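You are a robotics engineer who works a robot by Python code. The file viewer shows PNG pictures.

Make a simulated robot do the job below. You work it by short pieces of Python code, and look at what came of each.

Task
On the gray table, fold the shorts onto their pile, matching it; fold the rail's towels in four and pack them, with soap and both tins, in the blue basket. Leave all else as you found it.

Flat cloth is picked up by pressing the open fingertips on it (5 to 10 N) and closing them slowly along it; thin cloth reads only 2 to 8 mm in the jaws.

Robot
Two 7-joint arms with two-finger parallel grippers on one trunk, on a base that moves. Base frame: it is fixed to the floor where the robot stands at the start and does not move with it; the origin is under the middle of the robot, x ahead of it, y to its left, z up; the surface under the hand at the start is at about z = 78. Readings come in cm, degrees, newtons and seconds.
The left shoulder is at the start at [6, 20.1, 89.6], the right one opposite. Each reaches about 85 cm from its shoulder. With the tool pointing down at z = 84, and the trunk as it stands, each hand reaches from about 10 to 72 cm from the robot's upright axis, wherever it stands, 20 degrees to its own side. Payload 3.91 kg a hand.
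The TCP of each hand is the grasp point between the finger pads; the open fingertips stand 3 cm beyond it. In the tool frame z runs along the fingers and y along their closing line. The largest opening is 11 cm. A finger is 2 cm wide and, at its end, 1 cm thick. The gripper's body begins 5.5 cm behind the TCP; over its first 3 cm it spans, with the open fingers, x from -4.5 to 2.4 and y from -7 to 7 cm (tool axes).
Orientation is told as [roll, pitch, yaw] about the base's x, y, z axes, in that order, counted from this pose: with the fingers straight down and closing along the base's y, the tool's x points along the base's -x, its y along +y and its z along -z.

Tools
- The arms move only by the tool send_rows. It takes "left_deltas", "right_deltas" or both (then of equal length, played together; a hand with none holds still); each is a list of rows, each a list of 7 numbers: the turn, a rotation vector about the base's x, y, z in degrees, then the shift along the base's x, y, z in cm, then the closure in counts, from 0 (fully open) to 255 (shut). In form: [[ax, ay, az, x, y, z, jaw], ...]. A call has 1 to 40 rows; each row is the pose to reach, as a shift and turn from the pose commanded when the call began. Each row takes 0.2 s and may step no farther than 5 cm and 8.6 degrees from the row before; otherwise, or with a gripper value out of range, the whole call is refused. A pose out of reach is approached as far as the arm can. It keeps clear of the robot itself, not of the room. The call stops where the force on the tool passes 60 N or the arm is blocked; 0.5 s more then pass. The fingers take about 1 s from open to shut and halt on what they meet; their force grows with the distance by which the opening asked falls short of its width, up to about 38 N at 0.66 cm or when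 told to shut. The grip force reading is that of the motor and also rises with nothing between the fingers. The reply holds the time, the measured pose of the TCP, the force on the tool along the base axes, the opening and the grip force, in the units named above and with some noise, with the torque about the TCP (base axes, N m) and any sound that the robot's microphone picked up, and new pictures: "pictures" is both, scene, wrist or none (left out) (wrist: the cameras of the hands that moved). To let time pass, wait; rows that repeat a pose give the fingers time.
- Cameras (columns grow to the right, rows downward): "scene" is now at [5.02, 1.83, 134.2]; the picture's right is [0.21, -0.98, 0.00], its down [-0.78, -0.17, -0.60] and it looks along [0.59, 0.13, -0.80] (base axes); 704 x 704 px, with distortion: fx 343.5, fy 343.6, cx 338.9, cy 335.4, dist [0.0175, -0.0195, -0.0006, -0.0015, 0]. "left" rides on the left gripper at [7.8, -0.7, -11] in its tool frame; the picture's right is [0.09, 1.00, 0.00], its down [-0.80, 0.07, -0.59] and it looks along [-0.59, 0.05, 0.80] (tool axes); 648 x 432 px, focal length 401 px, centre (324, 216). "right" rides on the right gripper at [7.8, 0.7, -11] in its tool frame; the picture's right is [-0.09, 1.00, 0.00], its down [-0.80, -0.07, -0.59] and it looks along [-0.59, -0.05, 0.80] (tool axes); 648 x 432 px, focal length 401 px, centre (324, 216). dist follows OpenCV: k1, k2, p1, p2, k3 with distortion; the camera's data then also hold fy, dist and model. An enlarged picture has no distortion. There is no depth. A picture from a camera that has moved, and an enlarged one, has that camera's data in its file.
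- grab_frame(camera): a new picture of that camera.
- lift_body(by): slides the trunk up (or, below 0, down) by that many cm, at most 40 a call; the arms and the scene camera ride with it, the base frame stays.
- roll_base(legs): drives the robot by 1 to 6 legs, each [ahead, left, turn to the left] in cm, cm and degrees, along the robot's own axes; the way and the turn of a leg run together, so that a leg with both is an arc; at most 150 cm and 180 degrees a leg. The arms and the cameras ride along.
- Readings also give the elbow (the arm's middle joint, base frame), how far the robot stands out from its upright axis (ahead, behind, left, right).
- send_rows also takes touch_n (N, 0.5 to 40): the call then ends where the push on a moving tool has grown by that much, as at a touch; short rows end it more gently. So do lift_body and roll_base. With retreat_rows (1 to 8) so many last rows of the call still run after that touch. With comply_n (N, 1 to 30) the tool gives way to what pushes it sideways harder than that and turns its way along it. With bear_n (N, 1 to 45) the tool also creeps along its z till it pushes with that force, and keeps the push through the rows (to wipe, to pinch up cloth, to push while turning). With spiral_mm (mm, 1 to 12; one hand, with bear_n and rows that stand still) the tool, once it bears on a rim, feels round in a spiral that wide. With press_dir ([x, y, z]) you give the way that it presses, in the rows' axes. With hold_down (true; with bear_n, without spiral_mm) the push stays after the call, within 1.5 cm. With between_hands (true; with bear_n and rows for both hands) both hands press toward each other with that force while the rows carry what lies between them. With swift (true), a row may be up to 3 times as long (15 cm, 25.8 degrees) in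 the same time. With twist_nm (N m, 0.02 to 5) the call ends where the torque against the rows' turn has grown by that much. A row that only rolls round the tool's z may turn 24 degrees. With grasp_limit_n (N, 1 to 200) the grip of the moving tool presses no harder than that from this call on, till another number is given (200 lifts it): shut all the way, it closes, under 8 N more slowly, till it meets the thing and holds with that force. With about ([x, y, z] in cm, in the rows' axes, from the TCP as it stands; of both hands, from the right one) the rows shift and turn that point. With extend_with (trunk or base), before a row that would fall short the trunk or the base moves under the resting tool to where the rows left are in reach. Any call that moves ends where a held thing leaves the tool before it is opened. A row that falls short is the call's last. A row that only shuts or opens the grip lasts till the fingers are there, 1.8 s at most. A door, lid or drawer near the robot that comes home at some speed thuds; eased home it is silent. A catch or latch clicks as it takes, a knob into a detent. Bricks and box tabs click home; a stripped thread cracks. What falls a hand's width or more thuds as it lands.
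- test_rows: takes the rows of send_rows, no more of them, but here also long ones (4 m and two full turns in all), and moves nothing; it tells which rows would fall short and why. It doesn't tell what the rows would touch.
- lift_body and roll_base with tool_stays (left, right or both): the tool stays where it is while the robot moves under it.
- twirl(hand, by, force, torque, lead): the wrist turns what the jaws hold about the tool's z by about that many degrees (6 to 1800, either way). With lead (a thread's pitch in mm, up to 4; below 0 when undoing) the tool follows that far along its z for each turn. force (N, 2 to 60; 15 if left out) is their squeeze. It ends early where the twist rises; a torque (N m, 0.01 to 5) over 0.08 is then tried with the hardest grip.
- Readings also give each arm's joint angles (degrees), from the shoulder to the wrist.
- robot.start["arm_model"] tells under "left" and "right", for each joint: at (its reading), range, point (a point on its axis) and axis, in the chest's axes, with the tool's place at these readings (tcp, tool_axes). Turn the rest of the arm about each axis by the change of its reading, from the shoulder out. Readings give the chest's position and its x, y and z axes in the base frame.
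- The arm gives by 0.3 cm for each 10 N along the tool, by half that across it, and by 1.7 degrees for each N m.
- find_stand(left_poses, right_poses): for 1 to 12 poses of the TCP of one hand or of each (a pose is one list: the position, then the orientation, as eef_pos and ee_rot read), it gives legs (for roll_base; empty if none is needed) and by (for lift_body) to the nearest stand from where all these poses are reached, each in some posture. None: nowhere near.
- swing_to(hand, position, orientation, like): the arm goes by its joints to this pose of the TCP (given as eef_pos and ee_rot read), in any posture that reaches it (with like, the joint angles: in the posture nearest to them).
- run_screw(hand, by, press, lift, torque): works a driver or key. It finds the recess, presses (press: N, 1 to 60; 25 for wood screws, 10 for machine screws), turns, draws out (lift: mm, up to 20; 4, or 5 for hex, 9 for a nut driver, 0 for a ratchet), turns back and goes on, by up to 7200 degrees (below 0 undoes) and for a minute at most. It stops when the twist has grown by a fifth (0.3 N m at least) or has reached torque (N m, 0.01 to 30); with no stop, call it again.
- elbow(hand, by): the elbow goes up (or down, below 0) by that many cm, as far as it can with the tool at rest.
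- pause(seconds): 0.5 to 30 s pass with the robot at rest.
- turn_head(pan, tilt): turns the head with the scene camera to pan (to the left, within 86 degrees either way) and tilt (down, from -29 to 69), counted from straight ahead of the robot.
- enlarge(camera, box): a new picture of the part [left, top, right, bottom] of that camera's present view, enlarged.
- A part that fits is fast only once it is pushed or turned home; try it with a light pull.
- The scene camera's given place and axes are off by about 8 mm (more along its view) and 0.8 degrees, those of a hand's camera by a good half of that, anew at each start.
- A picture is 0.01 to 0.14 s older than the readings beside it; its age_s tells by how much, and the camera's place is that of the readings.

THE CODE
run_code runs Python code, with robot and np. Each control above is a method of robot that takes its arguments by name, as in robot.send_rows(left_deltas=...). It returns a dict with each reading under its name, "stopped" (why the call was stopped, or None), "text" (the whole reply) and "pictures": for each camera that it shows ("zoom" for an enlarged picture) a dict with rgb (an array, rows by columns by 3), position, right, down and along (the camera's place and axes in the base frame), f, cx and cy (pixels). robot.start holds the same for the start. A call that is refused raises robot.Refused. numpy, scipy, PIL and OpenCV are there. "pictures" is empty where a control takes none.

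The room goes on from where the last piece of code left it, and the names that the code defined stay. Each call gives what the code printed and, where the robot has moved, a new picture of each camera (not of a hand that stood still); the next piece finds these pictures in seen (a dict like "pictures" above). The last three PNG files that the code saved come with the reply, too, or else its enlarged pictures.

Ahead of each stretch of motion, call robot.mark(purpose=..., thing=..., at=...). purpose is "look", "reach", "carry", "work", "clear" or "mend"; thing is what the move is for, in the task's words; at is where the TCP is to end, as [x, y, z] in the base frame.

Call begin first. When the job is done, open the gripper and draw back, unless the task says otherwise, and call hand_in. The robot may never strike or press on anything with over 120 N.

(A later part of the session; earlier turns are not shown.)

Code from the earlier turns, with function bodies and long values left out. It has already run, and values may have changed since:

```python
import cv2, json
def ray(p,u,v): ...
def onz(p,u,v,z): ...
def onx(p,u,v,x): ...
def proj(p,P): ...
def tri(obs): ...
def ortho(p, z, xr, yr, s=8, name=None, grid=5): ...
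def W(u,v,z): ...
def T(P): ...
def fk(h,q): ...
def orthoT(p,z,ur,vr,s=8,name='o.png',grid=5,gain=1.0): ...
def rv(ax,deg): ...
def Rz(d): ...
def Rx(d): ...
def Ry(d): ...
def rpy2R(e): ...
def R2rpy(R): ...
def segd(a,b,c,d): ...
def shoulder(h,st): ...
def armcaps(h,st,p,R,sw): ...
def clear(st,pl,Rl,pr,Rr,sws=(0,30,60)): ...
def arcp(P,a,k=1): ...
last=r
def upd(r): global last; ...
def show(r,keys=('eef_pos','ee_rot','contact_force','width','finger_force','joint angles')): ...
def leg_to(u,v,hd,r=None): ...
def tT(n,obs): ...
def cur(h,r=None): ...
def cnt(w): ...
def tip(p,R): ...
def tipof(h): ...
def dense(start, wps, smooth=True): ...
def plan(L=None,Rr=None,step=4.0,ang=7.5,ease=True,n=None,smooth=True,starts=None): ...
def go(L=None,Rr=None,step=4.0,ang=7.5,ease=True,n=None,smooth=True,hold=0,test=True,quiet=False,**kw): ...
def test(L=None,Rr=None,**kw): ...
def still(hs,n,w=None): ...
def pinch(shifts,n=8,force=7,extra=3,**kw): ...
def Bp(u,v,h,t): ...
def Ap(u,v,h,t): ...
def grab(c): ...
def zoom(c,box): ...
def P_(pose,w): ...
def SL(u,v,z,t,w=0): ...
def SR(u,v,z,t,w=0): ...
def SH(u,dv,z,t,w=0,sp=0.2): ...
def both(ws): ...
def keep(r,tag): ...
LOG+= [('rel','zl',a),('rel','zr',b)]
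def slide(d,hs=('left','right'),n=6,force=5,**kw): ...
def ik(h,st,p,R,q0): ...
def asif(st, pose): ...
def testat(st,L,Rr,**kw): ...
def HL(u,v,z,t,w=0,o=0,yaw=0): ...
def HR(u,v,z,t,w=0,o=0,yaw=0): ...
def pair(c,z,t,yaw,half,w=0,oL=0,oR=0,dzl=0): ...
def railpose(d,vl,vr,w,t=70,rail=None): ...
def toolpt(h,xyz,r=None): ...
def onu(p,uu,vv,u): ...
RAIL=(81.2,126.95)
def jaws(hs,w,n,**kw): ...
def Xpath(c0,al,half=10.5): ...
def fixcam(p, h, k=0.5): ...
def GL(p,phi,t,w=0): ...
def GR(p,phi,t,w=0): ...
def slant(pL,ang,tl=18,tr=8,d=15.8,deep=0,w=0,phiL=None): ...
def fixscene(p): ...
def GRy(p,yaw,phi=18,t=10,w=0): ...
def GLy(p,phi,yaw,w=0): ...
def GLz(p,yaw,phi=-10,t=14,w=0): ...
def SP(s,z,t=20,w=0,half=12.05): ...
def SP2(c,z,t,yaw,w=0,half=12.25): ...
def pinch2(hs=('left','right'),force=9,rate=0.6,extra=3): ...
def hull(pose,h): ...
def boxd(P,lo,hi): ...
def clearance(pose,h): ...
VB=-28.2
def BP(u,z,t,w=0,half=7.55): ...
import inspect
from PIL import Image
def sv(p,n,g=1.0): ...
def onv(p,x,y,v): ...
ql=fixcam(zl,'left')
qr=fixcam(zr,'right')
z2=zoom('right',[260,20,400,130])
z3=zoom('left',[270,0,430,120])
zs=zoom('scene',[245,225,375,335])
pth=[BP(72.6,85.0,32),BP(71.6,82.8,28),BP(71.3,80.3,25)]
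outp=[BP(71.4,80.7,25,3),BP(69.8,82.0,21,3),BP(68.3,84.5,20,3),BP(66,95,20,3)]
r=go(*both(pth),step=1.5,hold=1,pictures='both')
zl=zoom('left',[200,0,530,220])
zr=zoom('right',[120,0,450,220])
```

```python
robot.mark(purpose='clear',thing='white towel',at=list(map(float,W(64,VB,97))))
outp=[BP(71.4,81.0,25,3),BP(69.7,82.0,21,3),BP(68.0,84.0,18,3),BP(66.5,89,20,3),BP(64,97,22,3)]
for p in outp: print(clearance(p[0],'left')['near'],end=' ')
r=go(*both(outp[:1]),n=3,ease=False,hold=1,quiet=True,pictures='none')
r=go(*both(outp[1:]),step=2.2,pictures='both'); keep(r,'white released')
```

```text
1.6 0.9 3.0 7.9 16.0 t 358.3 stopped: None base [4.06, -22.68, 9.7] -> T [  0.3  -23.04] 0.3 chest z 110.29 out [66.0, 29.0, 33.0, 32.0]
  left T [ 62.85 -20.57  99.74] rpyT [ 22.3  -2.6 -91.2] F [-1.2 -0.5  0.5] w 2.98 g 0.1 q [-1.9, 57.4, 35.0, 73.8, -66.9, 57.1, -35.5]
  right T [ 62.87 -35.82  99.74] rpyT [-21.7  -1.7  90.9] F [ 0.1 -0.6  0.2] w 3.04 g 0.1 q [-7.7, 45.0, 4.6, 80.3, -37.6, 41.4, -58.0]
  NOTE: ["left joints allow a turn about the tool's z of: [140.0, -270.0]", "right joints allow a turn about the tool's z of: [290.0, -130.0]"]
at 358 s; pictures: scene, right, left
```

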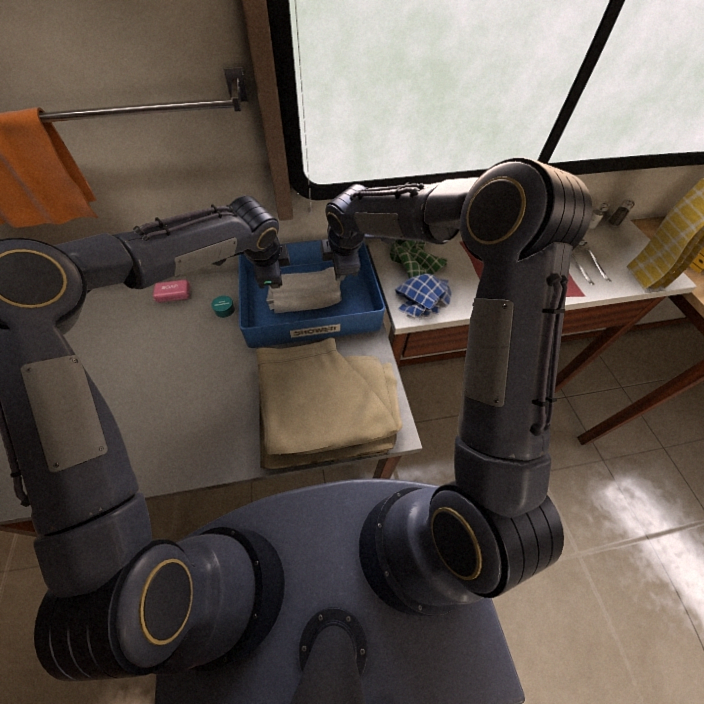

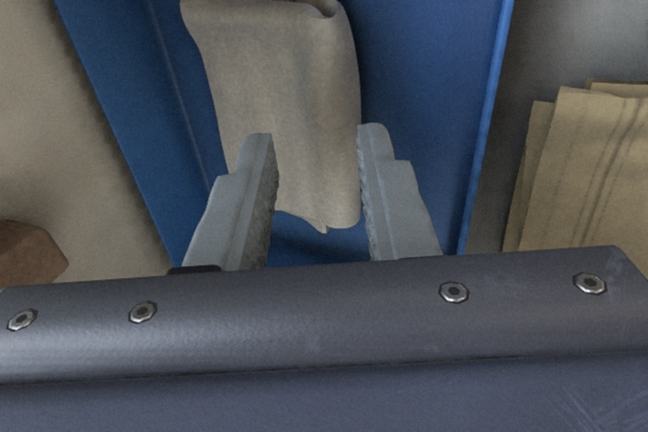

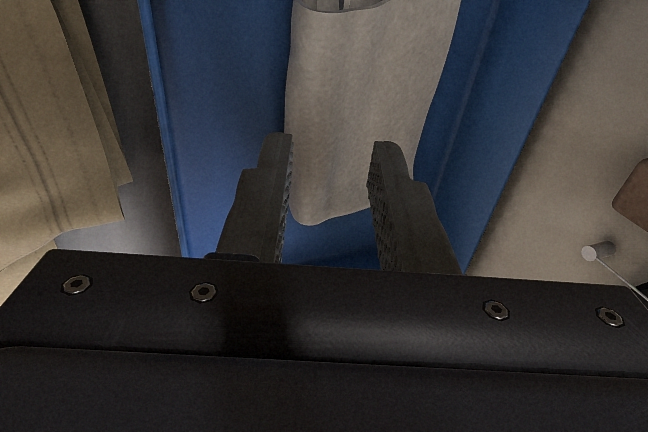

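```python
zs=zoom('scene',[250,245,370,335]); sv(zs,'/tmp/zs.png',1.4)
orthoT(fixscene(zs),79.6,(58,90),(-47,-9),s=18,name='/tmp/o1.png',gain=1.4)
zr=zoom('right',[140,0,440,250]); sv(zr,'/tmp/zr.png',1.6)
```

```text
at 358 s; pictures: zs.png, o1.png, zr.png
```

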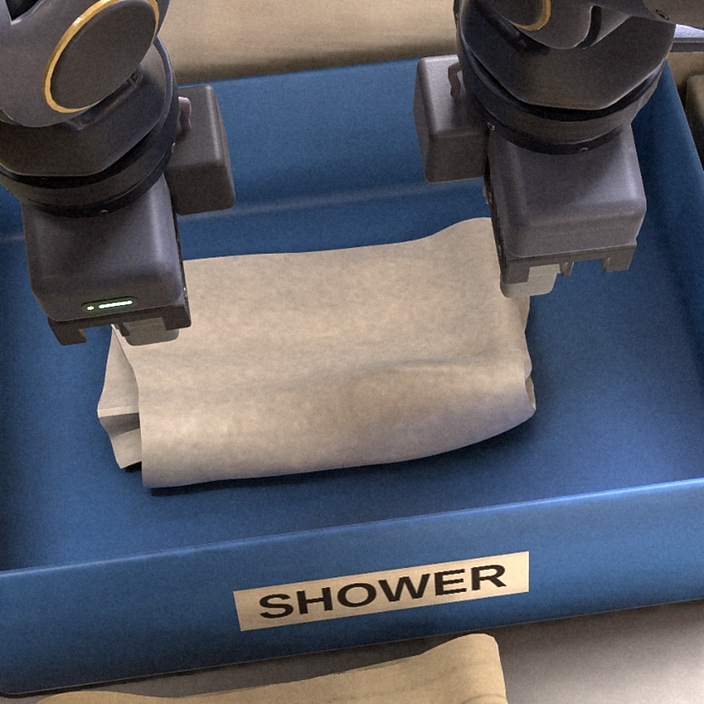

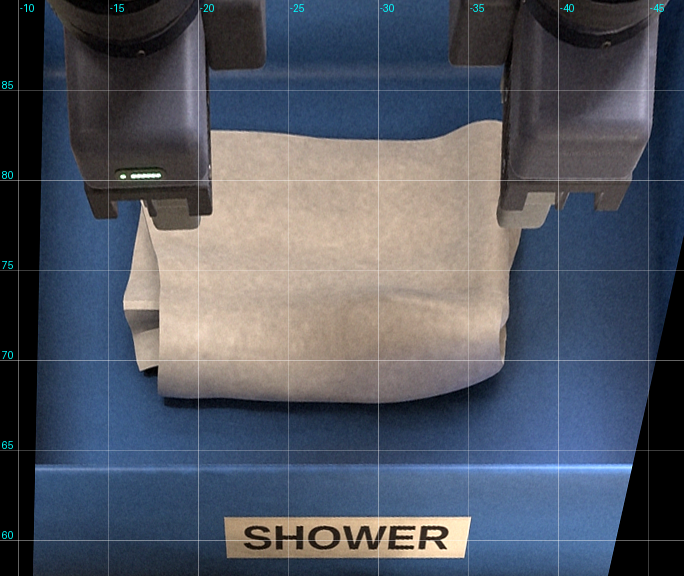

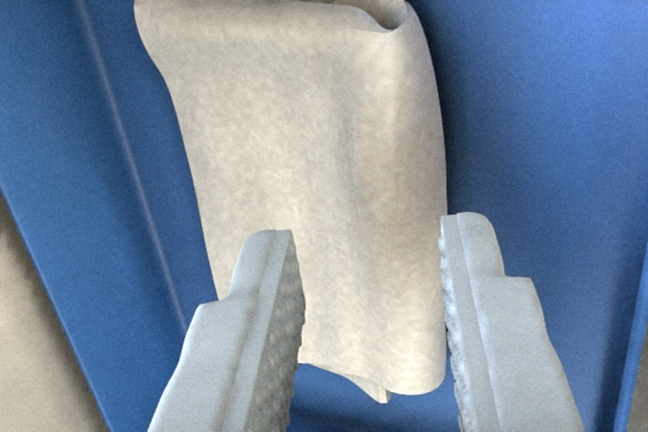

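```python
qs=fixscene(zs); qr=fixcam(zr,'right'); pl=fixcam(grab('left'),'left')
for a in ([(qs,98,412),(qr,385,402)],[(qs,527,378),(qr,385,30)],[(qs,478,218),(qr,136,5)],[(qs,140,400),(qr,395,390)]):
    X,res=tri(a);print(T(X).round(1),np.round(res,2))
zl=zoom('left',[260,0,490,240]); sv(zl,'/tmp/zl.png',2.0)
```

```text
[ 71.1 -16.2  81.7] [0.13 0.13]
[ 69.3 -36.6  82.2] [0.25 0.25]
[ 84.8 -36.6  77.8] [0.32 0.32]
[ 69.9 -18.4  83.2] [0.34 0.34]
at 358 s; pictures: zl.png
```

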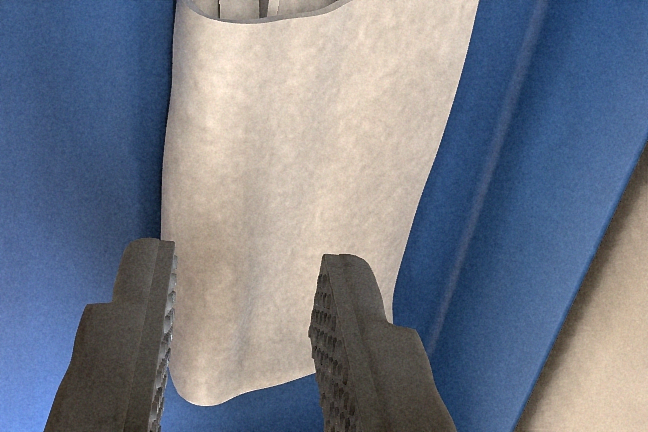

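```python
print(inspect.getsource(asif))
def Xpath(c0,al,half=10.5,te=42):
    a=Rz(al)@np.array([1.,0,0]);c0=np.array([c0[0],c0[1],0.])
    lay=[pair(c0+a*12,101,42,al,half),pair(c0+a*11,97.3,42,al,half),pair(c0+a*4,91,42,al,half),pair(c0-a*3,84.3,te,al,half),pair(c0-a*7.5,79.5,te,al,half)]
    rel=[pair(c0-a*7.0,80.1,te,al,half,2.6)]
    out=[pair(c0-a*9.5,80.0,te-6,al,half,2.6),pair(c0-a*12,80.2,te-14,al,half,2.6),pair(c0-a*11.5,87,18,al+5,half,3.5)]
    return lay,rel,out
for st in [(0.5,22,0),(0.5,25,0),(0.5,28,0)]:
    print('stand',st)
    testat(st,*both([railpose(-10,38.3,18.3,4.8),railpose(1,38.3,18.3,4.8)]))
    for c0 in [(55,28.3),(57,28.3)]:
        lay,rel,out=Xpath(c0,0,10)
        testat(st,*both(lay[-2:]+out))
        testat(st,*both([pair(c0,87,0,90,7.5,9.5,10,0),pair(c0,79,0,90,7.5,9.5,10,0)]))
```

```text
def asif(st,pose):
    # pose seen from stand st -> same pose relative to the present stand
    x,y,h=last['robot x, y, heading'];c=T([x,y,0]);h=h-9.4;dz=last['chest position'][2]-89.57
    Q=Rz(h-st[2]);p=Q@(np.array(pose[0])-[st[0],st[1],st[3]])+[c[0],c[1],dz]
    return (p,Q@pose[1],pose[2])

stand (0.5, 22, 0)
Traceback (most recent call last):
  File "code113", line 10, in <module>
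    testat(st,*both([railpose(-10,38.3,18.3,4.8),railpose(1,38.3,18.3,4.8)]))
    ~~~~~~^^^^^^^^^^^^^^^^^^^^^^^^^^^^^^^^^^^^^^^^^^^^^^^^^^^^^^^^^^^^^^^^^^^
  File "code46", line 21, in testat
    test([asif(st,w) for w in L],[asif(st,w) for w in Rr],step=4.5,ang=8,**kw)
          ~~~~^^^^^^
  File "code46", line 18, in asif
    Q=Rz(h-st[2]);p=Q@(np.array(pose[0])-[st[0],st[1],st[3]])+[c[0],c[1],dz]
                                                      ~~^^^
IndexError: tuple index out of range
at 358 s; pictures: none, as the robot has not moved
```

```python
DZ=last['chest position'][2]-89.57
for st in [(0.5,22,0,DZ),(0.5,25,0,DZ),(0.5,28,0,DZ)]:
    print('stand',st)
    testat(st,*both([railpose(-10,38.3,18.3,4.8),railpose(1,38.3,18.3,4.8)]))
    for c0 in [(55,28.3),(57,28.3)]:
        lay,rel,out=Xpath(c0,0,10)
        testat(st,*both(lay[-2:]+out))
        testat(st,*both([pair(c0,97,10,50,7.5,9.5,10,0),pair(c0,87,0,90,7.5,9.5,10,0),pair(c0,79,0,90,7.5,9.5,10,0)]))
```

```text
stand (0.5, 22, 0, 20.720000000000013)
18 rows: every row is in reach
12 rows: every row is in reach
15 rows: every row is in reach
12 rows: every row is in reach
15 rows: every row is in reach
stand (0.5, 25, 0, 20.720000000000013)
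18 rows: every row is in reach
12 rows: every row is in reach
15 rows: every row is in reach
11 rows: every row is in reach
15 rows: every row is in reach
stand (0.5, 28, 0, 20.720000000000013)
17 rows: every row is in reach
11 rows: every row is in reach
15 rows: every row is in reach
11 rows: every row is in reach
15 rows: every row is in reach
at 358 s; pictures: scene
```

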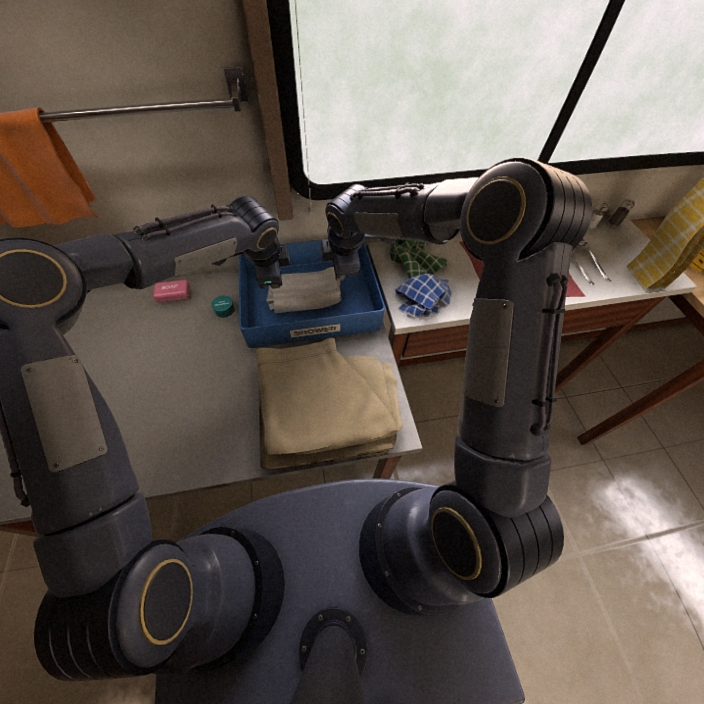

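```python
robot.mark(purpose='reach',thing='orange towel',at=list(map(float,W(79,28.3,127.6))))
r=upd(robot.roll_base(legs=[leg_to(0.3,25,0)])); show(r); keep(r,'at orange')
```

```text
t 361.2 stopped: None base [-3.33, 23.78, 9.0] -> T [ 0.6 24. ] -0.4 chest z 110.29 out [66.0, 29.0, 33.0, 32.0]
  left T [63.09 25.72 99.75] rpyT [ 22.3  -2.6 -92. ] F [-1.2 -0.5  0.8] w 2.98 g 0.1 q [-1.9, 57.4, 35.1, 73.8, -66.9, 57.1, -35.6]
  right T [62.88 10.42 99.72] rpyT [-21.7  -1.7  90.1] F [-0.2 -0.3  0.1] w 3.04 g 0.1 q [-7.6, 45.0, 4.5, 80.3, -37.6, 41.4, -58.0]
at 361 s; pictures: scene, right, left
```

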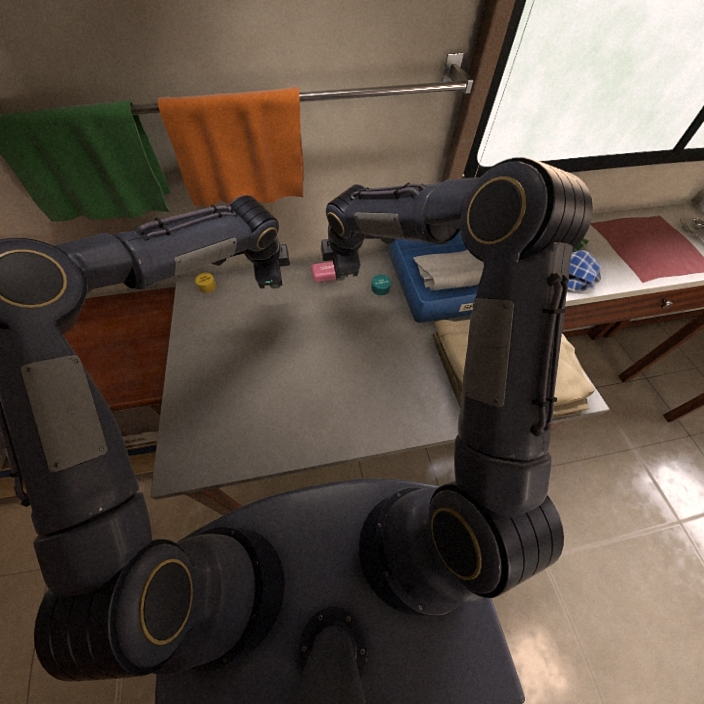

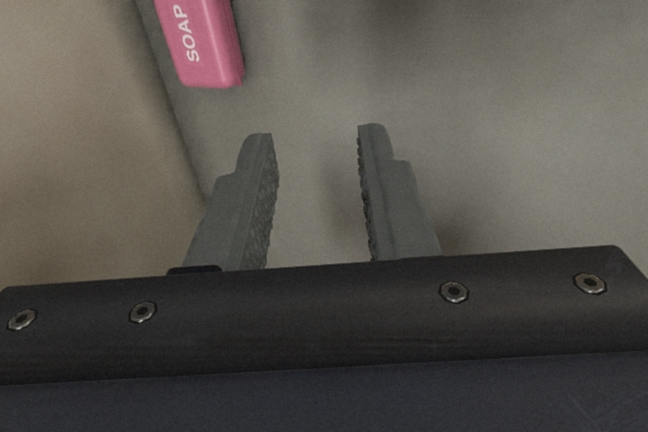

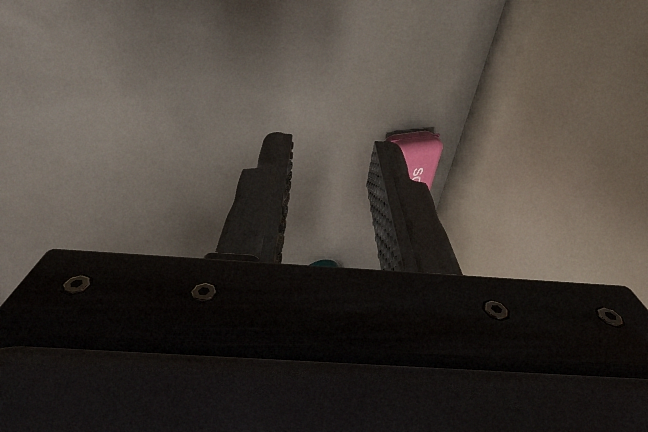

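```python
zo=zoom('scene',[140,70,320,230]); sv(zo,'/tmp/zo.png',1.4)
zg=zoom('scene',[0,80,190,240]); sv(zg,'/tmp/zg.png',1.8)
print([(i,t,k) for i,(t,k,p) in enumerate(LOG) if k=='scene'])
```

```text
[(0, 'drape1', 'scene'), (3, 'drape2', 'scene'), (6, 'released', 'scene'), (11, 'pile done', 'scene'), (15, 'stand white', 'scene'), (16, 'white pre', 'scene'), (25, 'white free', 'scene'), (28, 'white laid', 'scene'), (31, 'white rel', 'scene'), (35, 'white Y', 'scene'), (42, 'white lift', 'scene'), (45, 'white hang', 'scene'), (48, 'white slant', 'scene'), (51, 'napkin', 'scene'), (54, 'corner in', 'scene'), (56, 'corner in2', 'scene'), (58, 'corner in3', 'scene'), (61, 'corner closed', 'scene'), (63, 'one corner', 'scene'), (66, 'turned', 'scene'), (68, 'corner2 in', 'scene'), (70, 'flat hang', 'scene'), (73, 'hang L', 'scene'), (75, 'corner3 in', 'scene'), (77, 'flat hang2', 'scene'), (80, 'corner3 again', 'scene'), (82, 'flat hang3', 'scene'), (85, 'S1', 'scene'), (88, 'S2', 'scene'), (91, 'S3', 'scene'), (94, 'Y2 pressed', 'scene'), (99, 'Y2 lift', 'scene'), (102, 'at basket', 'scene'), (103, 'white basket1', 'scene'), (106, 'white rehang', 'scene'), (109, 'white drag', 'scene'), (112, 'white down', 'scene'), (115, 'white released', 'scene'), (118, 'at orange', 'scene')]
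at 361 s; pictures: zo.png, zg.png
```

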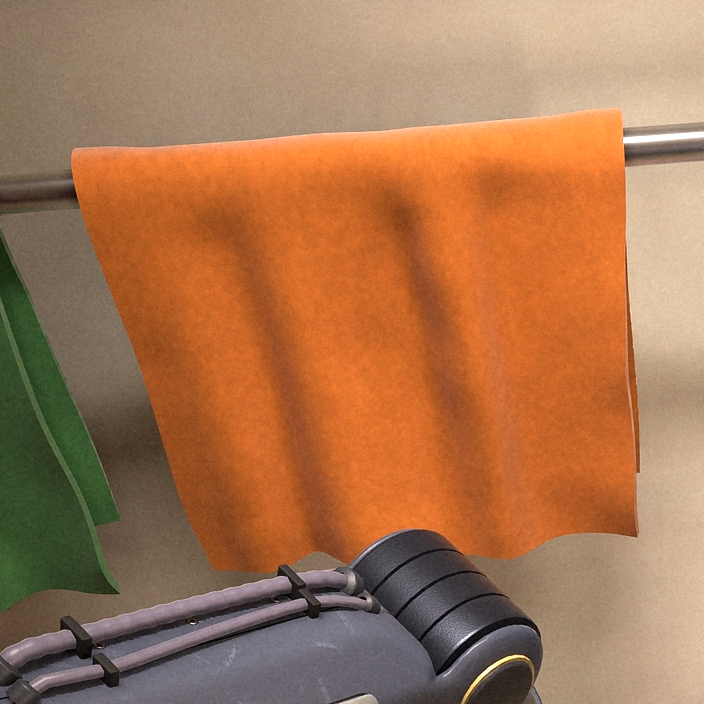

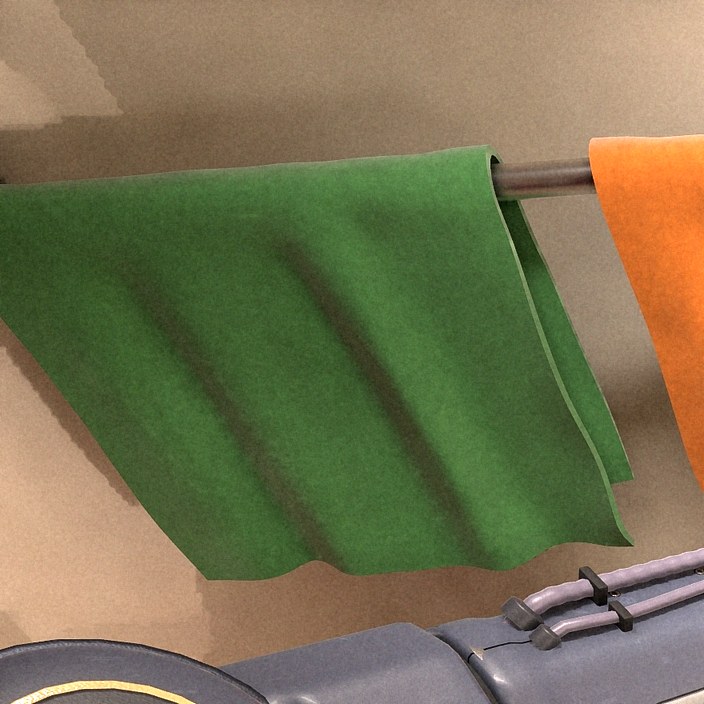

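```python
qo=fixscene(zo); qg=fixscene(zg)
print('O top L',onu(qo,74,160,80.6).round(1),'top R',onu(qo,623,125,80.6).round(1))
print('rail',onu(qo,680,143,81.2).round(1), onu(qo,30,193,81.2).round(1))
print('O front R',[onu(qo,637,536,u).round(1) for u in (78.5,79.5,80.3)],'back R',[onu(qo,639,472,u).round(1) for u in (82.2,83,84)])
print('O front L',[onu(qo,215,570,u).round(1) for u in (79.5,80.3,81)])
print('G top R',onu(qg,487,160,80.6).round(1),'front R',[onu(qg,634,546,u).round(1) for u in (78.5,79.5,80.3)],'back R',[onu(qg,633,480,u).round(1) for u in (82.2,83,84)])
old=fixscene(LOG[115][2])
for (x,y) in [(97,217),(95,201)]:
    for o2 in [(637,536),(639,472)]:
        X,res=tri([(old,x,y),(qo,*o2)]);print((x,y),o2,T(X).round(1),np.round(res,2))
Image.fromarray(LOG[115][2]['rgb'][90:240,0:150]).resize((750,750),Image.BICUBIC).save('/tmp/old.png')
```

```text
O top L [ 80.6  40.7 128. ] top R [ 80.6  15.4 127.8]
rail [ 81.2  12.7 126.6] [ 81.2  43.4 126.6]
O front R [array([ 78.5,  16.8, 107.4]), array([ 79.5,  16.7, 106.7]), array([ 80.3,  16.6, 106.2])] back R [array([ 82.2,  16. , 109.2]), array([ 83. ,  16. , 108.7]), array([ 84. ,  15.9, 108.1])]
O front L [array([ 79.5,  41.2, 107.5]), array([ 80.3,  41.4, 106.9]), array([ 81. ,  41.6, 106.5])]
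G top R [ 80.6  45.8 127.9] front R [array([ 78.5,  46.5, 107.3]), array([ 79.5,  46.9, 106.6]), array([ 80.3,  47.1, 106.1])] back R [array([ 82.2,  46.1, 109.4]), array([ 83. ,  46.3, 108.9]), array([ 84. ,  46.7, 108.3])]
(97, 217) (637, 536) [ 79.7  16.7 106.6] [0.02 0.02]
(97, 217) (639, 472) [ 79.3  16.1 108.9] [1.74 1.74]
(95, 201) (637, 536) [ 81.3  16.5 107.5] [1.64 1.64]
(95, 201) (639, 472) [ 81.7  16.1 109.4] [0.13 0.13]
at 361 s; pictures: old.png
```

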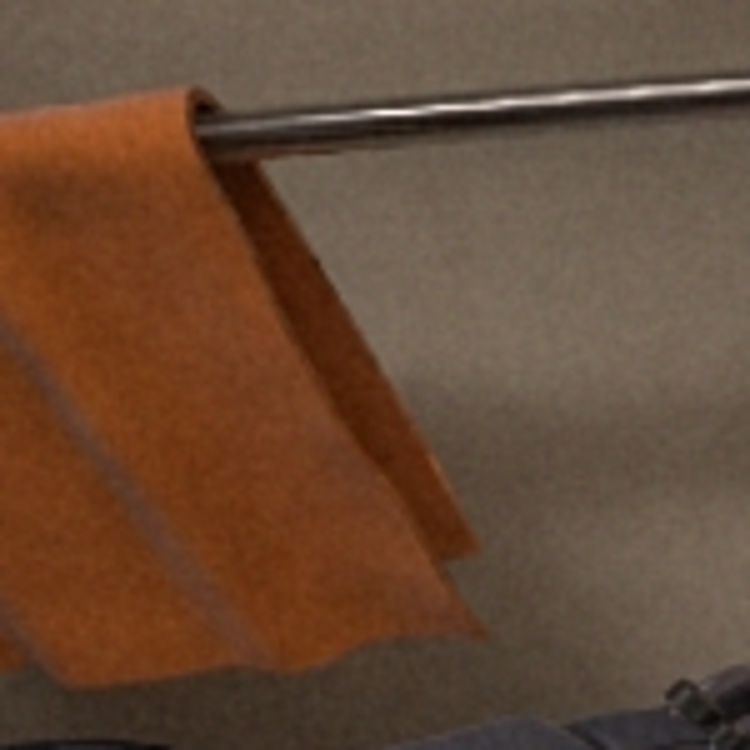

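```python
vl,vr=38.05,18.05
robot.mark(purpose='reach',thing='orange towel',at=list(map(float,W(79,28.05,127.6))))
wp=[(HL(64,33,115,45,4),HR(64,15,115,45,4)),railpose(-11,vl,vr,4.8),railpose(-5,vl,vr,4.8)]
r=go(*both(wp),pictures='both'); keep(r,'orange pre')
ims=[]
for h,v in (('left',vl),('right',vr)):
    p=fixcam(r['pictures'][h],h); im=np.clip(p['rgb'].astype(float)*1.5,0,255).astype(np.uint8).copy()
    import cv2
    for vv in np.arange(5,55,1.0):
        x,y=proj(p,W(RAIL[0],vv,RAIL[1]))
        if abs(x)<2000 and abs(y)<2000: cv2.circle(im,(int(x),int(y)),2,(255,255,0) if abs(vv-round(vv/5)*5)<.1 else (0,255,255),-1)
    ims.append(im)
Image.fromarray(np.hstack(ims)).save('/tmp/rail.png')
```

```text
t 364.2 stopped: None base [-3.33, 23.77, 9.0] -> T [ 0.6  23.99] -0.4 chest z 110.26 out [77.0, 29.0, 38.0, 30.0]
  left T [ 73.64  38.17 129.7 ] rpyT [ 70.1   0.1 -90.1] F [-4.6  0.2  2.6] w 4.79 g 0.1 q [1.6, 36.9, 33.5, 65.8, -88.6, 37.0, -33.8]
  right T [ 73.71  18.21 129.72] rpyT [-70.1   0.   89.9] F [ 0.3 -0.8 -0.3] w 4.73 g 0.2 q [-29.4, 41.0, -7.3, 59.5, -65.5, 29.8, -33.2]
  NOTE: ["left joints allow a turn about the tool's z of: [130.0, -200.0]", "right joints allow a turn about the tool's z of: [280.0, -140.0]"]
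Traceback (most recent call last):
  File "code118", line 10, in <module>
    x,y=proj(p,W(RAIL[0],vv,RAIL[1]))
    ^^^
ValueError: not enough values to unpack (expected 2, got 1)
at 364 s; pictures: scene, right, left
```

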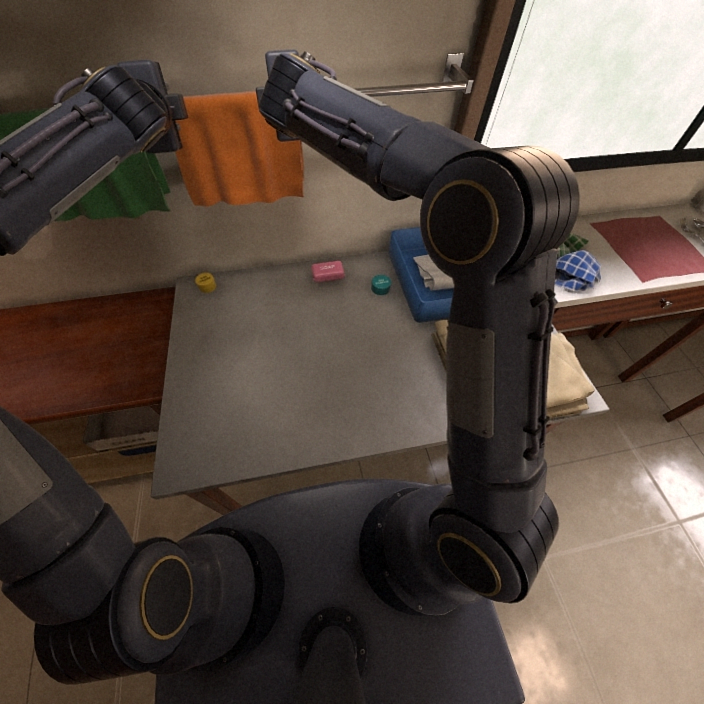

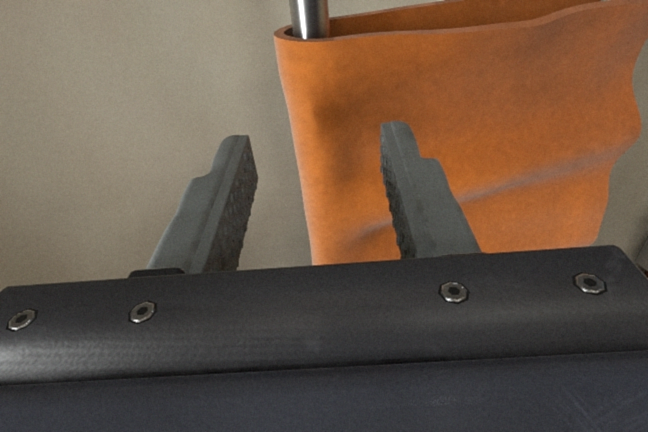

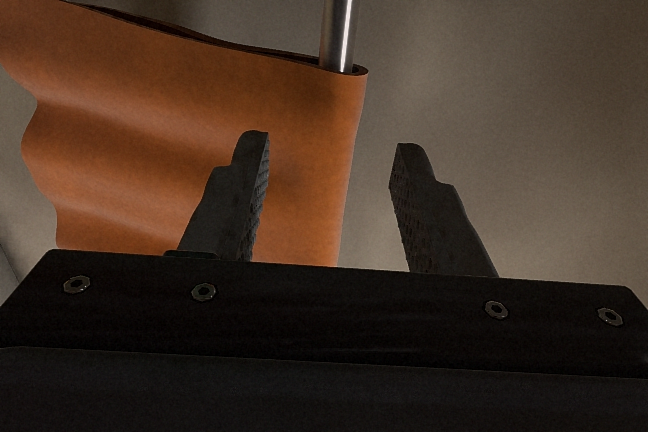

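```python
ims=[]
for h,v in (('left',vl),('right',vr)):
    p=fixcam(r['pictures'][h],h); im=np.clip(p['rgb'].astype(float)*1.5,0,255).astype(np.uint8).copy()
    for vv in np.arange(5,55,1.0):
        x,y=np.ravel(proj(p,W(RAIL[0],vv,RAIL[1])))[:2]
        if abs(x)<2000 and abs(y)<2000: cv2.circle(im,(int(x),int(y)),2,(255,255,0) if abs(vv-round(vv/5)*5)<.1 else (0,255,255),-1)
    ims.append(im)
Image.fromarray(np.hstack(ims)).save('/tmp/rail.png')
pl=fixcam(r['pictures']['left'],'left');pr=fixcam(r['pictures']['right'],'right')
print(onu(pl,336,72,80.1).round(1),onu(pr,309,39,80.1).round(1))
print(onu(pl,338,30,81.2).round(2),onu(pr,308,10,81.2).round(2))
```

```text
[ 80.1  40.4 127.4] [ 80.1  15.  127.4]
[ 81.2   41.84 126.99] [ 81.2   14.08 127.  ]
at 364 s; pictures: rail.png
```

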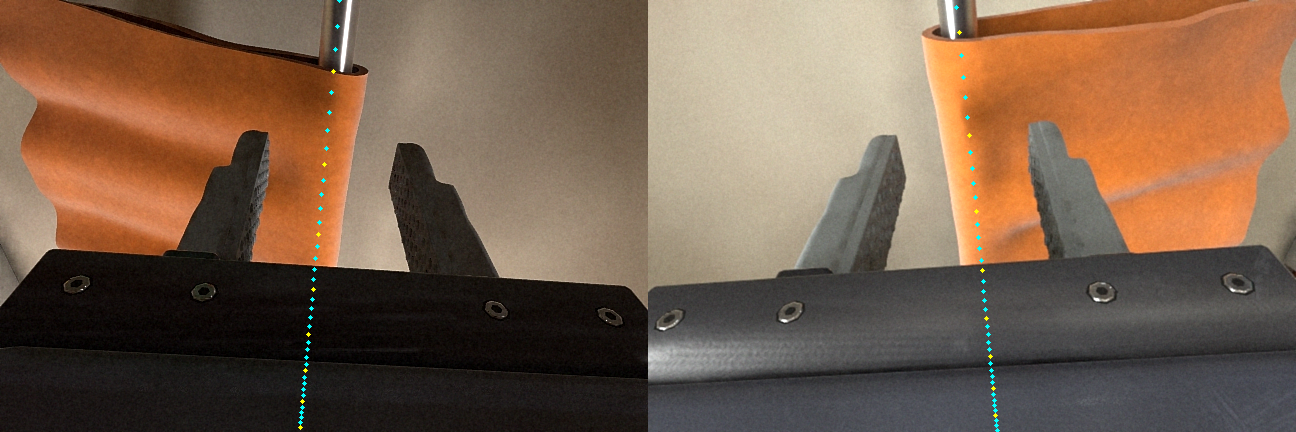

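```python
vl,vr=37.7,17.7
robot.mark(purpose='reach',thing='orange towel',at=list(map(float,W(79.3,27.7,127.6))))
r=go(*both([railpose(-2.5,vl,vr,4.8),railpose(1.0,vl,vr,4.8)]),step=2,pictures='none',quiet=True); print(r['stopped'],T(r['left_contact_force']).round(1),T(r['right_contact_force']).round(1))
r=jaws(('left','right'),0,3,grasp_limit_n=6,pictures='wrist'); keep(r,'orange on rail')
```

```text
None [-4.5  0.1  2.8] [ 0.2 -1.  -0.1]
t 368.6 stopped: None base [-3.33, 23.77, 9.0] -> T [ 0.6  23.99] -0.4 chest z 110.26 out [82.0, 29.0, 36.0, 29.0]
  left T [ 79.39  37.68 127.69] rpyT [ 69.8   0.  -90.1] F [-2.   0.1  4.9] w 2.28 g 4.7 q [-1.1, 48.0, 33.2, 50.2, -85.9, 36.4, -42.9]
  right T [ 79.32  17.62 127.63] rpyT [-69.8   0.1  89.9] F [-1.9 -0.5  0. ] w 2.22 g 6.3 q [-22.9, 51.3, -1.9, 43.9, -59.7, 30.9, -44.1]
  NOTE: ["left joints allow a turn about the tool's z of: [130.0, -210.0]", "right joints allow a turn about the tool's z of: [260.0, -130.0]"]
at 369 s; pictures: scene, right, left
```

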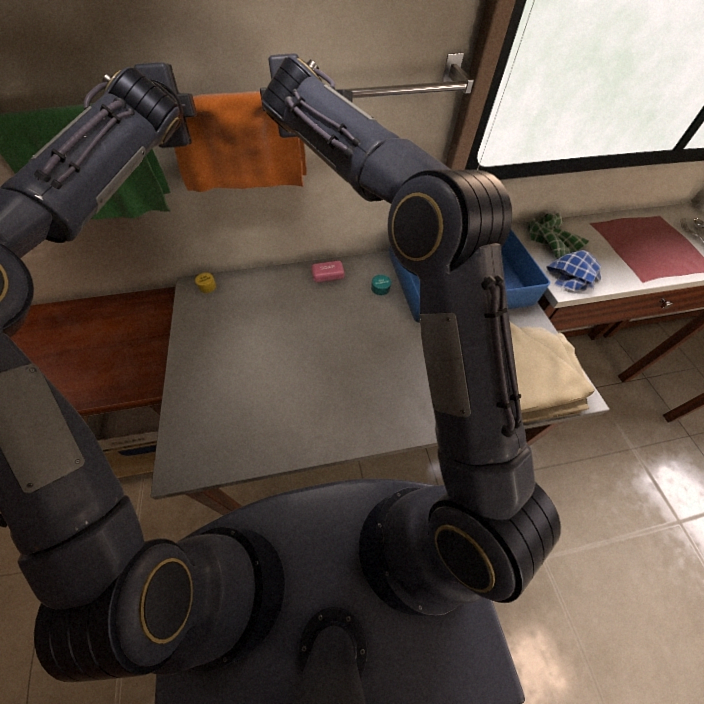

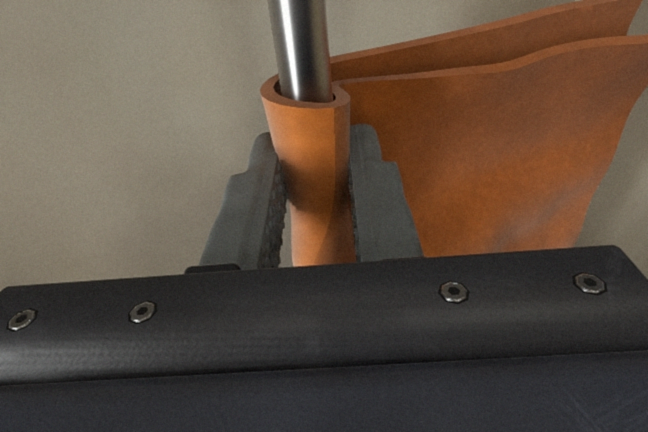

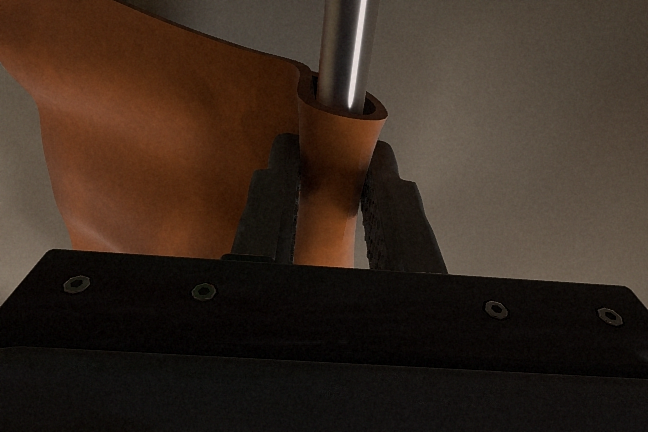

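```python
robot.mark(purpose='work',thing='orange towel',at=list(map(float,W(76.3,27.7,128.7))))
r=go(*both([railpose(-2.2,vl,vr,0)]),n=13,ease=False,hold=2,grasp_limit_n=8,pictures='none',quiet=True); print(r['stopped'],r['left_width'],r['right_width'])
r=jaws(('left','right'),0,2,grasp_limit_n=200,pictures='wrist'); keep(r,'orange gripped')
```

```text
None 1.29 0.72
t 375.2 stopped: None base [-3.33, 23.77, 9.0] -> T [ 0.6  23.99] -0.4 chest z 110.31 out [79.0, 29.0, 37.0, 30.0]
  left T [ 76.27  37.68 128.67] rpyT [ 69.9  -0.1 -89.7] F [-4.4 -0.3  2.5] w 0.61 g 37.4 q [0.2, 42.1, 33.3, 59.4, -88.9, 37.2, -36.1]
  right T [ 76.27  17.7  128.71] rpyT [-70.1  -0.2  90.2] F [ 0.5 -1.6 -0.4] w 0.72 g 5.0 q [-26.2, 45.0, -5.6, 53.9, -62.8, 28.9, -37.4]
  NOTE: ["left joints allow a turn about the tool's z of: [130.0, -210.0]", "right joints allow a turn about the tool's z of: [270.0, -140.0]"]
at 376 s; pictures: scene, right, left
```

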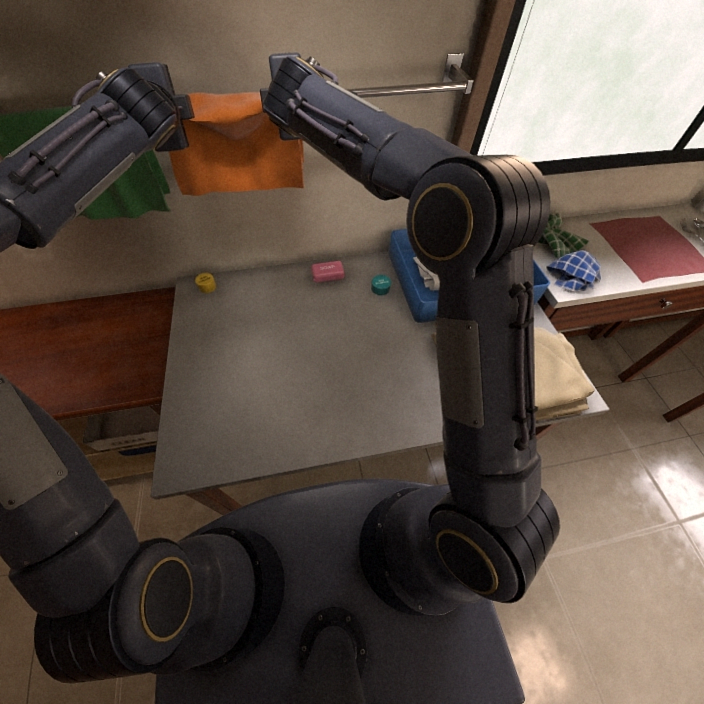

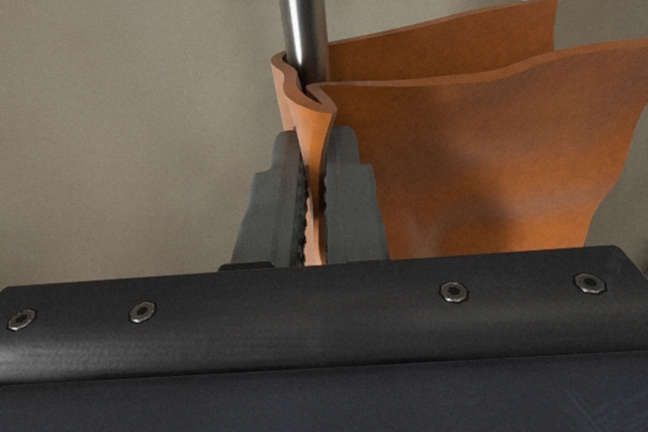

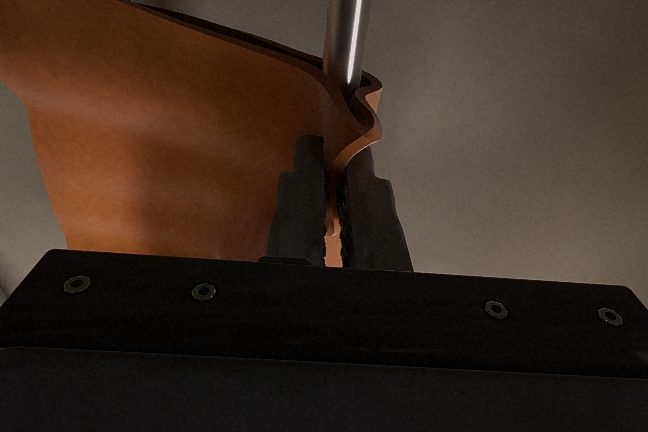

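```python
g=robot.grab_frame(camera='right'); print(g['text'][:1500])
```

```text
taken
at 377 s; pictures: none, as the robot has not moved
```

```python
robot.mark(purpose='carry',thing='orange towel',at=list(map(float,W(58,27.7,128))))
r=go(*both([railpose(-3.2,vl,vr,0)]),n=3,ease=False,grasp_limit_n=200,pictures='none')
```

```text
t 378.3 stopped: None base [-3.33, 23.77, 9.0] -> T [ 0.6  23.99] -0.4 chest z 110.31 out [78.0, 29.0, 37.0, 30.0]
  left T [ 75.41  37.79 129.03] rpyT [ 70.4  -0.2 -90.2] F [-4.2  0.5  2.3] w 0.61 g 38.3 q [0.8, 40.2, 33.2, 62.0, -89.3, 36.4, -34.6]
  right T [ 75.32  17.71 129.1 ] rpyT [-70.    0.3  89.7] F [-0.  -0.9 -0.3] w 0.72 g 5.6 q [-27.6, 43.5, -6.7, 56.0, -63.7, 29.6, -36.0]
  NOTE: ["left joints allow a turn about the tool's z of: [130.0, -210.0]", "right joints allow a turn about the tool's z of: [270.0, -140.0]"]
at 379 s; pictures: scene, right, left
```

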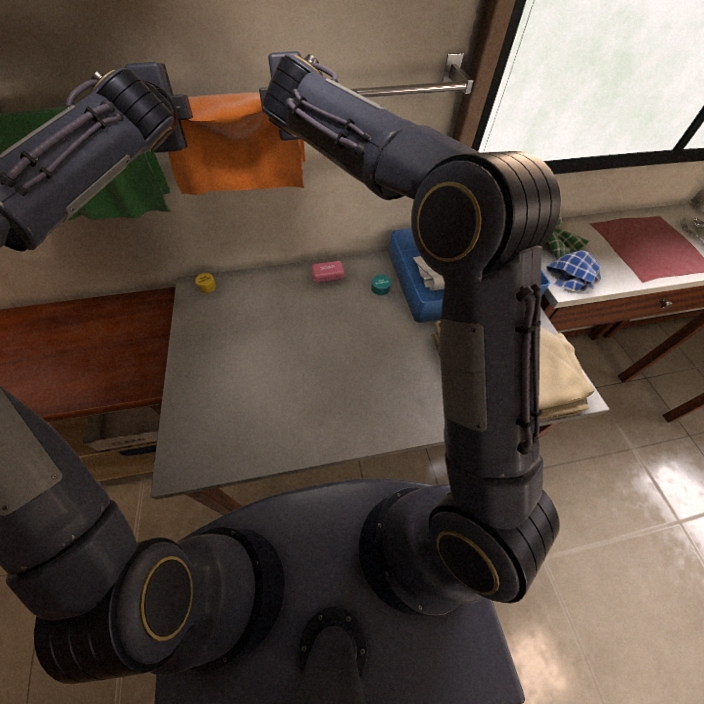

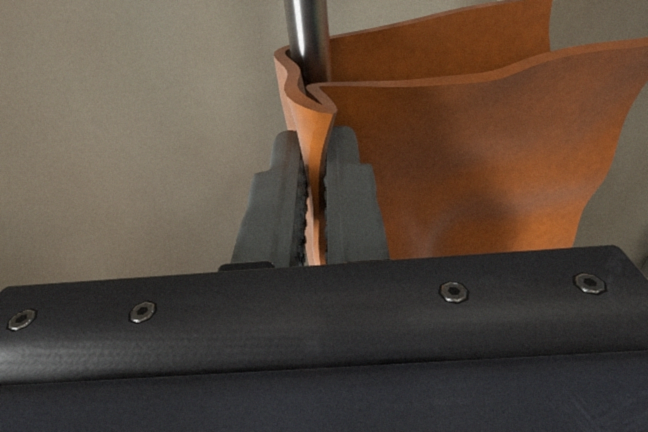

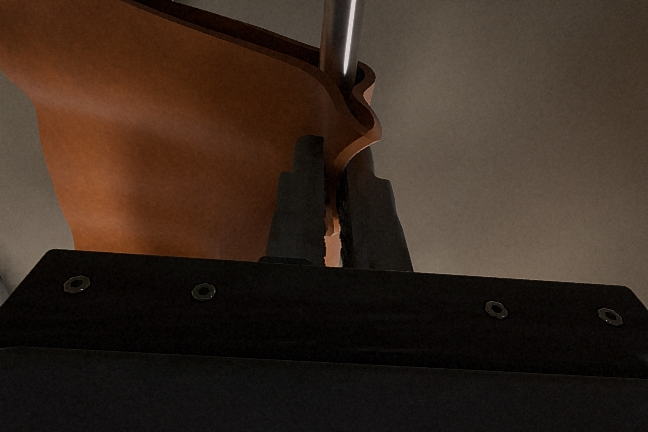

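```python
C0=(57,27.7); lay,rel,out=Xpath(C0,0,10)
robot.mark(purpose='carry',thing='orange towel',at=list(map(float,W(69,27.7,101))))
P=lambda u,z,t: pair((u,27.7),z,t,0,10)
r=go(*both([P(73,131.5,66),P(66,132,60),P(61,128,52)]),step=2,pictures='none')
assert not r['stopped'] and min(r['left_width'],r['right_width'])>0.4
r=go(*both([P(63,114,46),lay[0]]),step=3,hold=1,pictures='both'); keep(r,'orange hang')
```

```text
t 382.6 stopped: None base [-3.33, 23.77, 9.0] -> T [ 0.6  23.99] -0.4 chest z 110.25 out [61.0, 29.0, 40.0, 32.0]
  left T [ 58.62  37.62 129.91] rpyT [ 51.8   0.2 -90. ] F [-2.7 -0.6  1.6] w 0.61 g 38.2 q [6.1, 18.3, 42.2, 83.5, -63.8, 54.9, -43.2]
  right T [ 58.72  17.68 129.78] rpyT [-52.1  -0.3  90.2] F [ 0.4 -0.5 -0.4] w 0.7 g 4.5 q [-33.7, 21.7, 0.3, 79.3, -52.6, 49.9, -41.6]
  NOTE: ["left joints allow a turn about the tool's z of: [130.0, -220.0]", "right joints allow a turn about the tool's z of: [280.0, -130.0]"]
t 385.9 stopped: None base [-3.33, 23.77, 9.0] -> T [ 0.6  23.99] -0.4 chest z 110.37 out [69.0, 29.0, 39.0, 29.0]
  left T [ 66.98  37.74 103.18] rpyT [ 42.1  -0.1 -90. ] F [-2.6 -0.9  1.1] w 0.59 g 37.4 q [8.0, 45.4, 28.6, 86.5, -86.6, 37.9, -24.0]
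  right T [ 66.93  17.7  103.29] rpyT [-41.8   0.1  90. ] F [ 0.1 -0.5 -0.6] w 0.7 g 5.1 q [-23.6, 47.9, -7.1, 81.5, -60.1, 26.5, -28.1]
  NOTE: ["left joints allow a turn about the tool's z of: [140.0, -200.0]", "right joints allow a turn about the tool's z of: [290.0, -150.0]"]
at 387 s; pictures: scene, right, left
```

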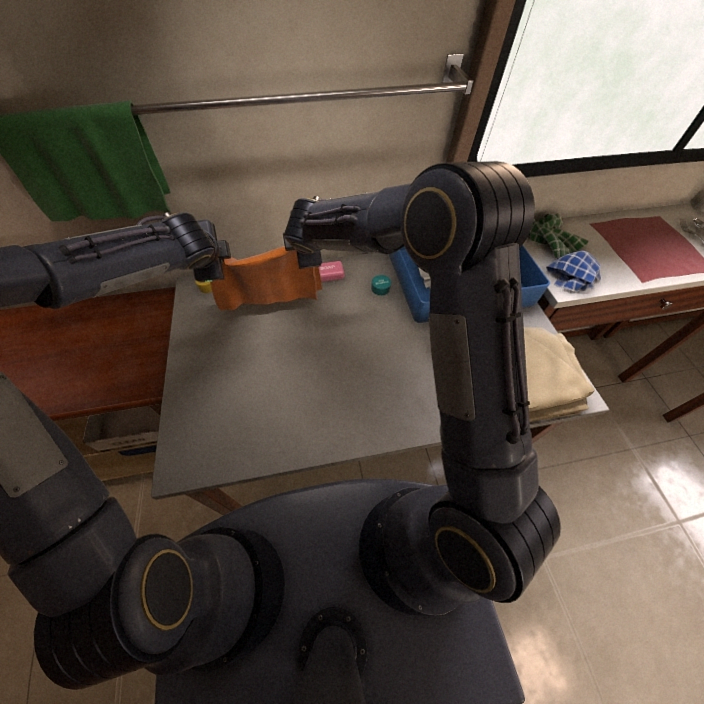

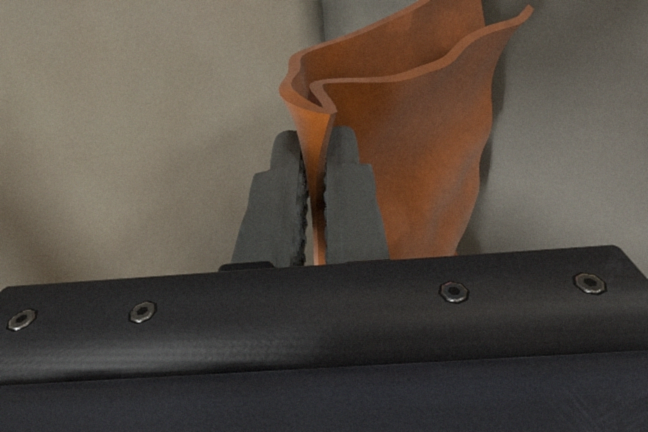

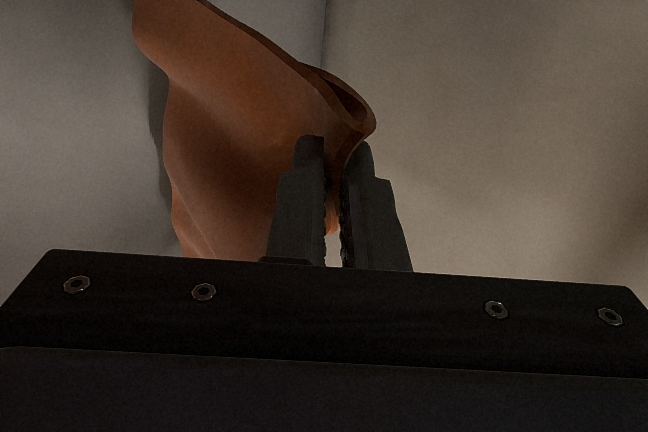

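```python
print(last['clock'],tipof('left'),tipof('right'),last['left_width'],last['right_width'])
zs=zoom('scene',[190,215,350,335]); sv(zs,'/tmp/zs.png',1.4)
pr=fixcam(grab('right'),'right'); pl=fixcam(grab('left'),'left'); ps=fixscene(grab('scene'))
X,res=tri([(pr,531,8),(ps,315,299)]); print('front R corner',T(X).round(1),np.round(res,2))
for z in (80,81,82,83): print(z,T(onz(ps,220,309,z)).round(1),T(onz(ps,270,304,z)).round(1),T(onz(ps,315,299,z)).round(1))
```

```text
385.9 [ 68.99  37.73 100.95] [ 68.93  17.69 101.05] 0.59 0.7
front R corner [67.7 16.4 83.5] [0.64 0.64]
80 [72.2 43.4 80. ] [71.6 29.5 80. ] [71.1 16.7 80. ]
81 [71.3 43.1 81. ] [70.7 29.4 81. ] [70.3 16.8 81. ]
82 [70.4 42.8 82. ] [69.8 29.3 82. ] [69.4 16.9 82. ]
83 [69.6 42.5 83. ] [68.9 29.2 83. ] [68.5 16.9 83. ]
at 388 s; pictures: zs.png
```

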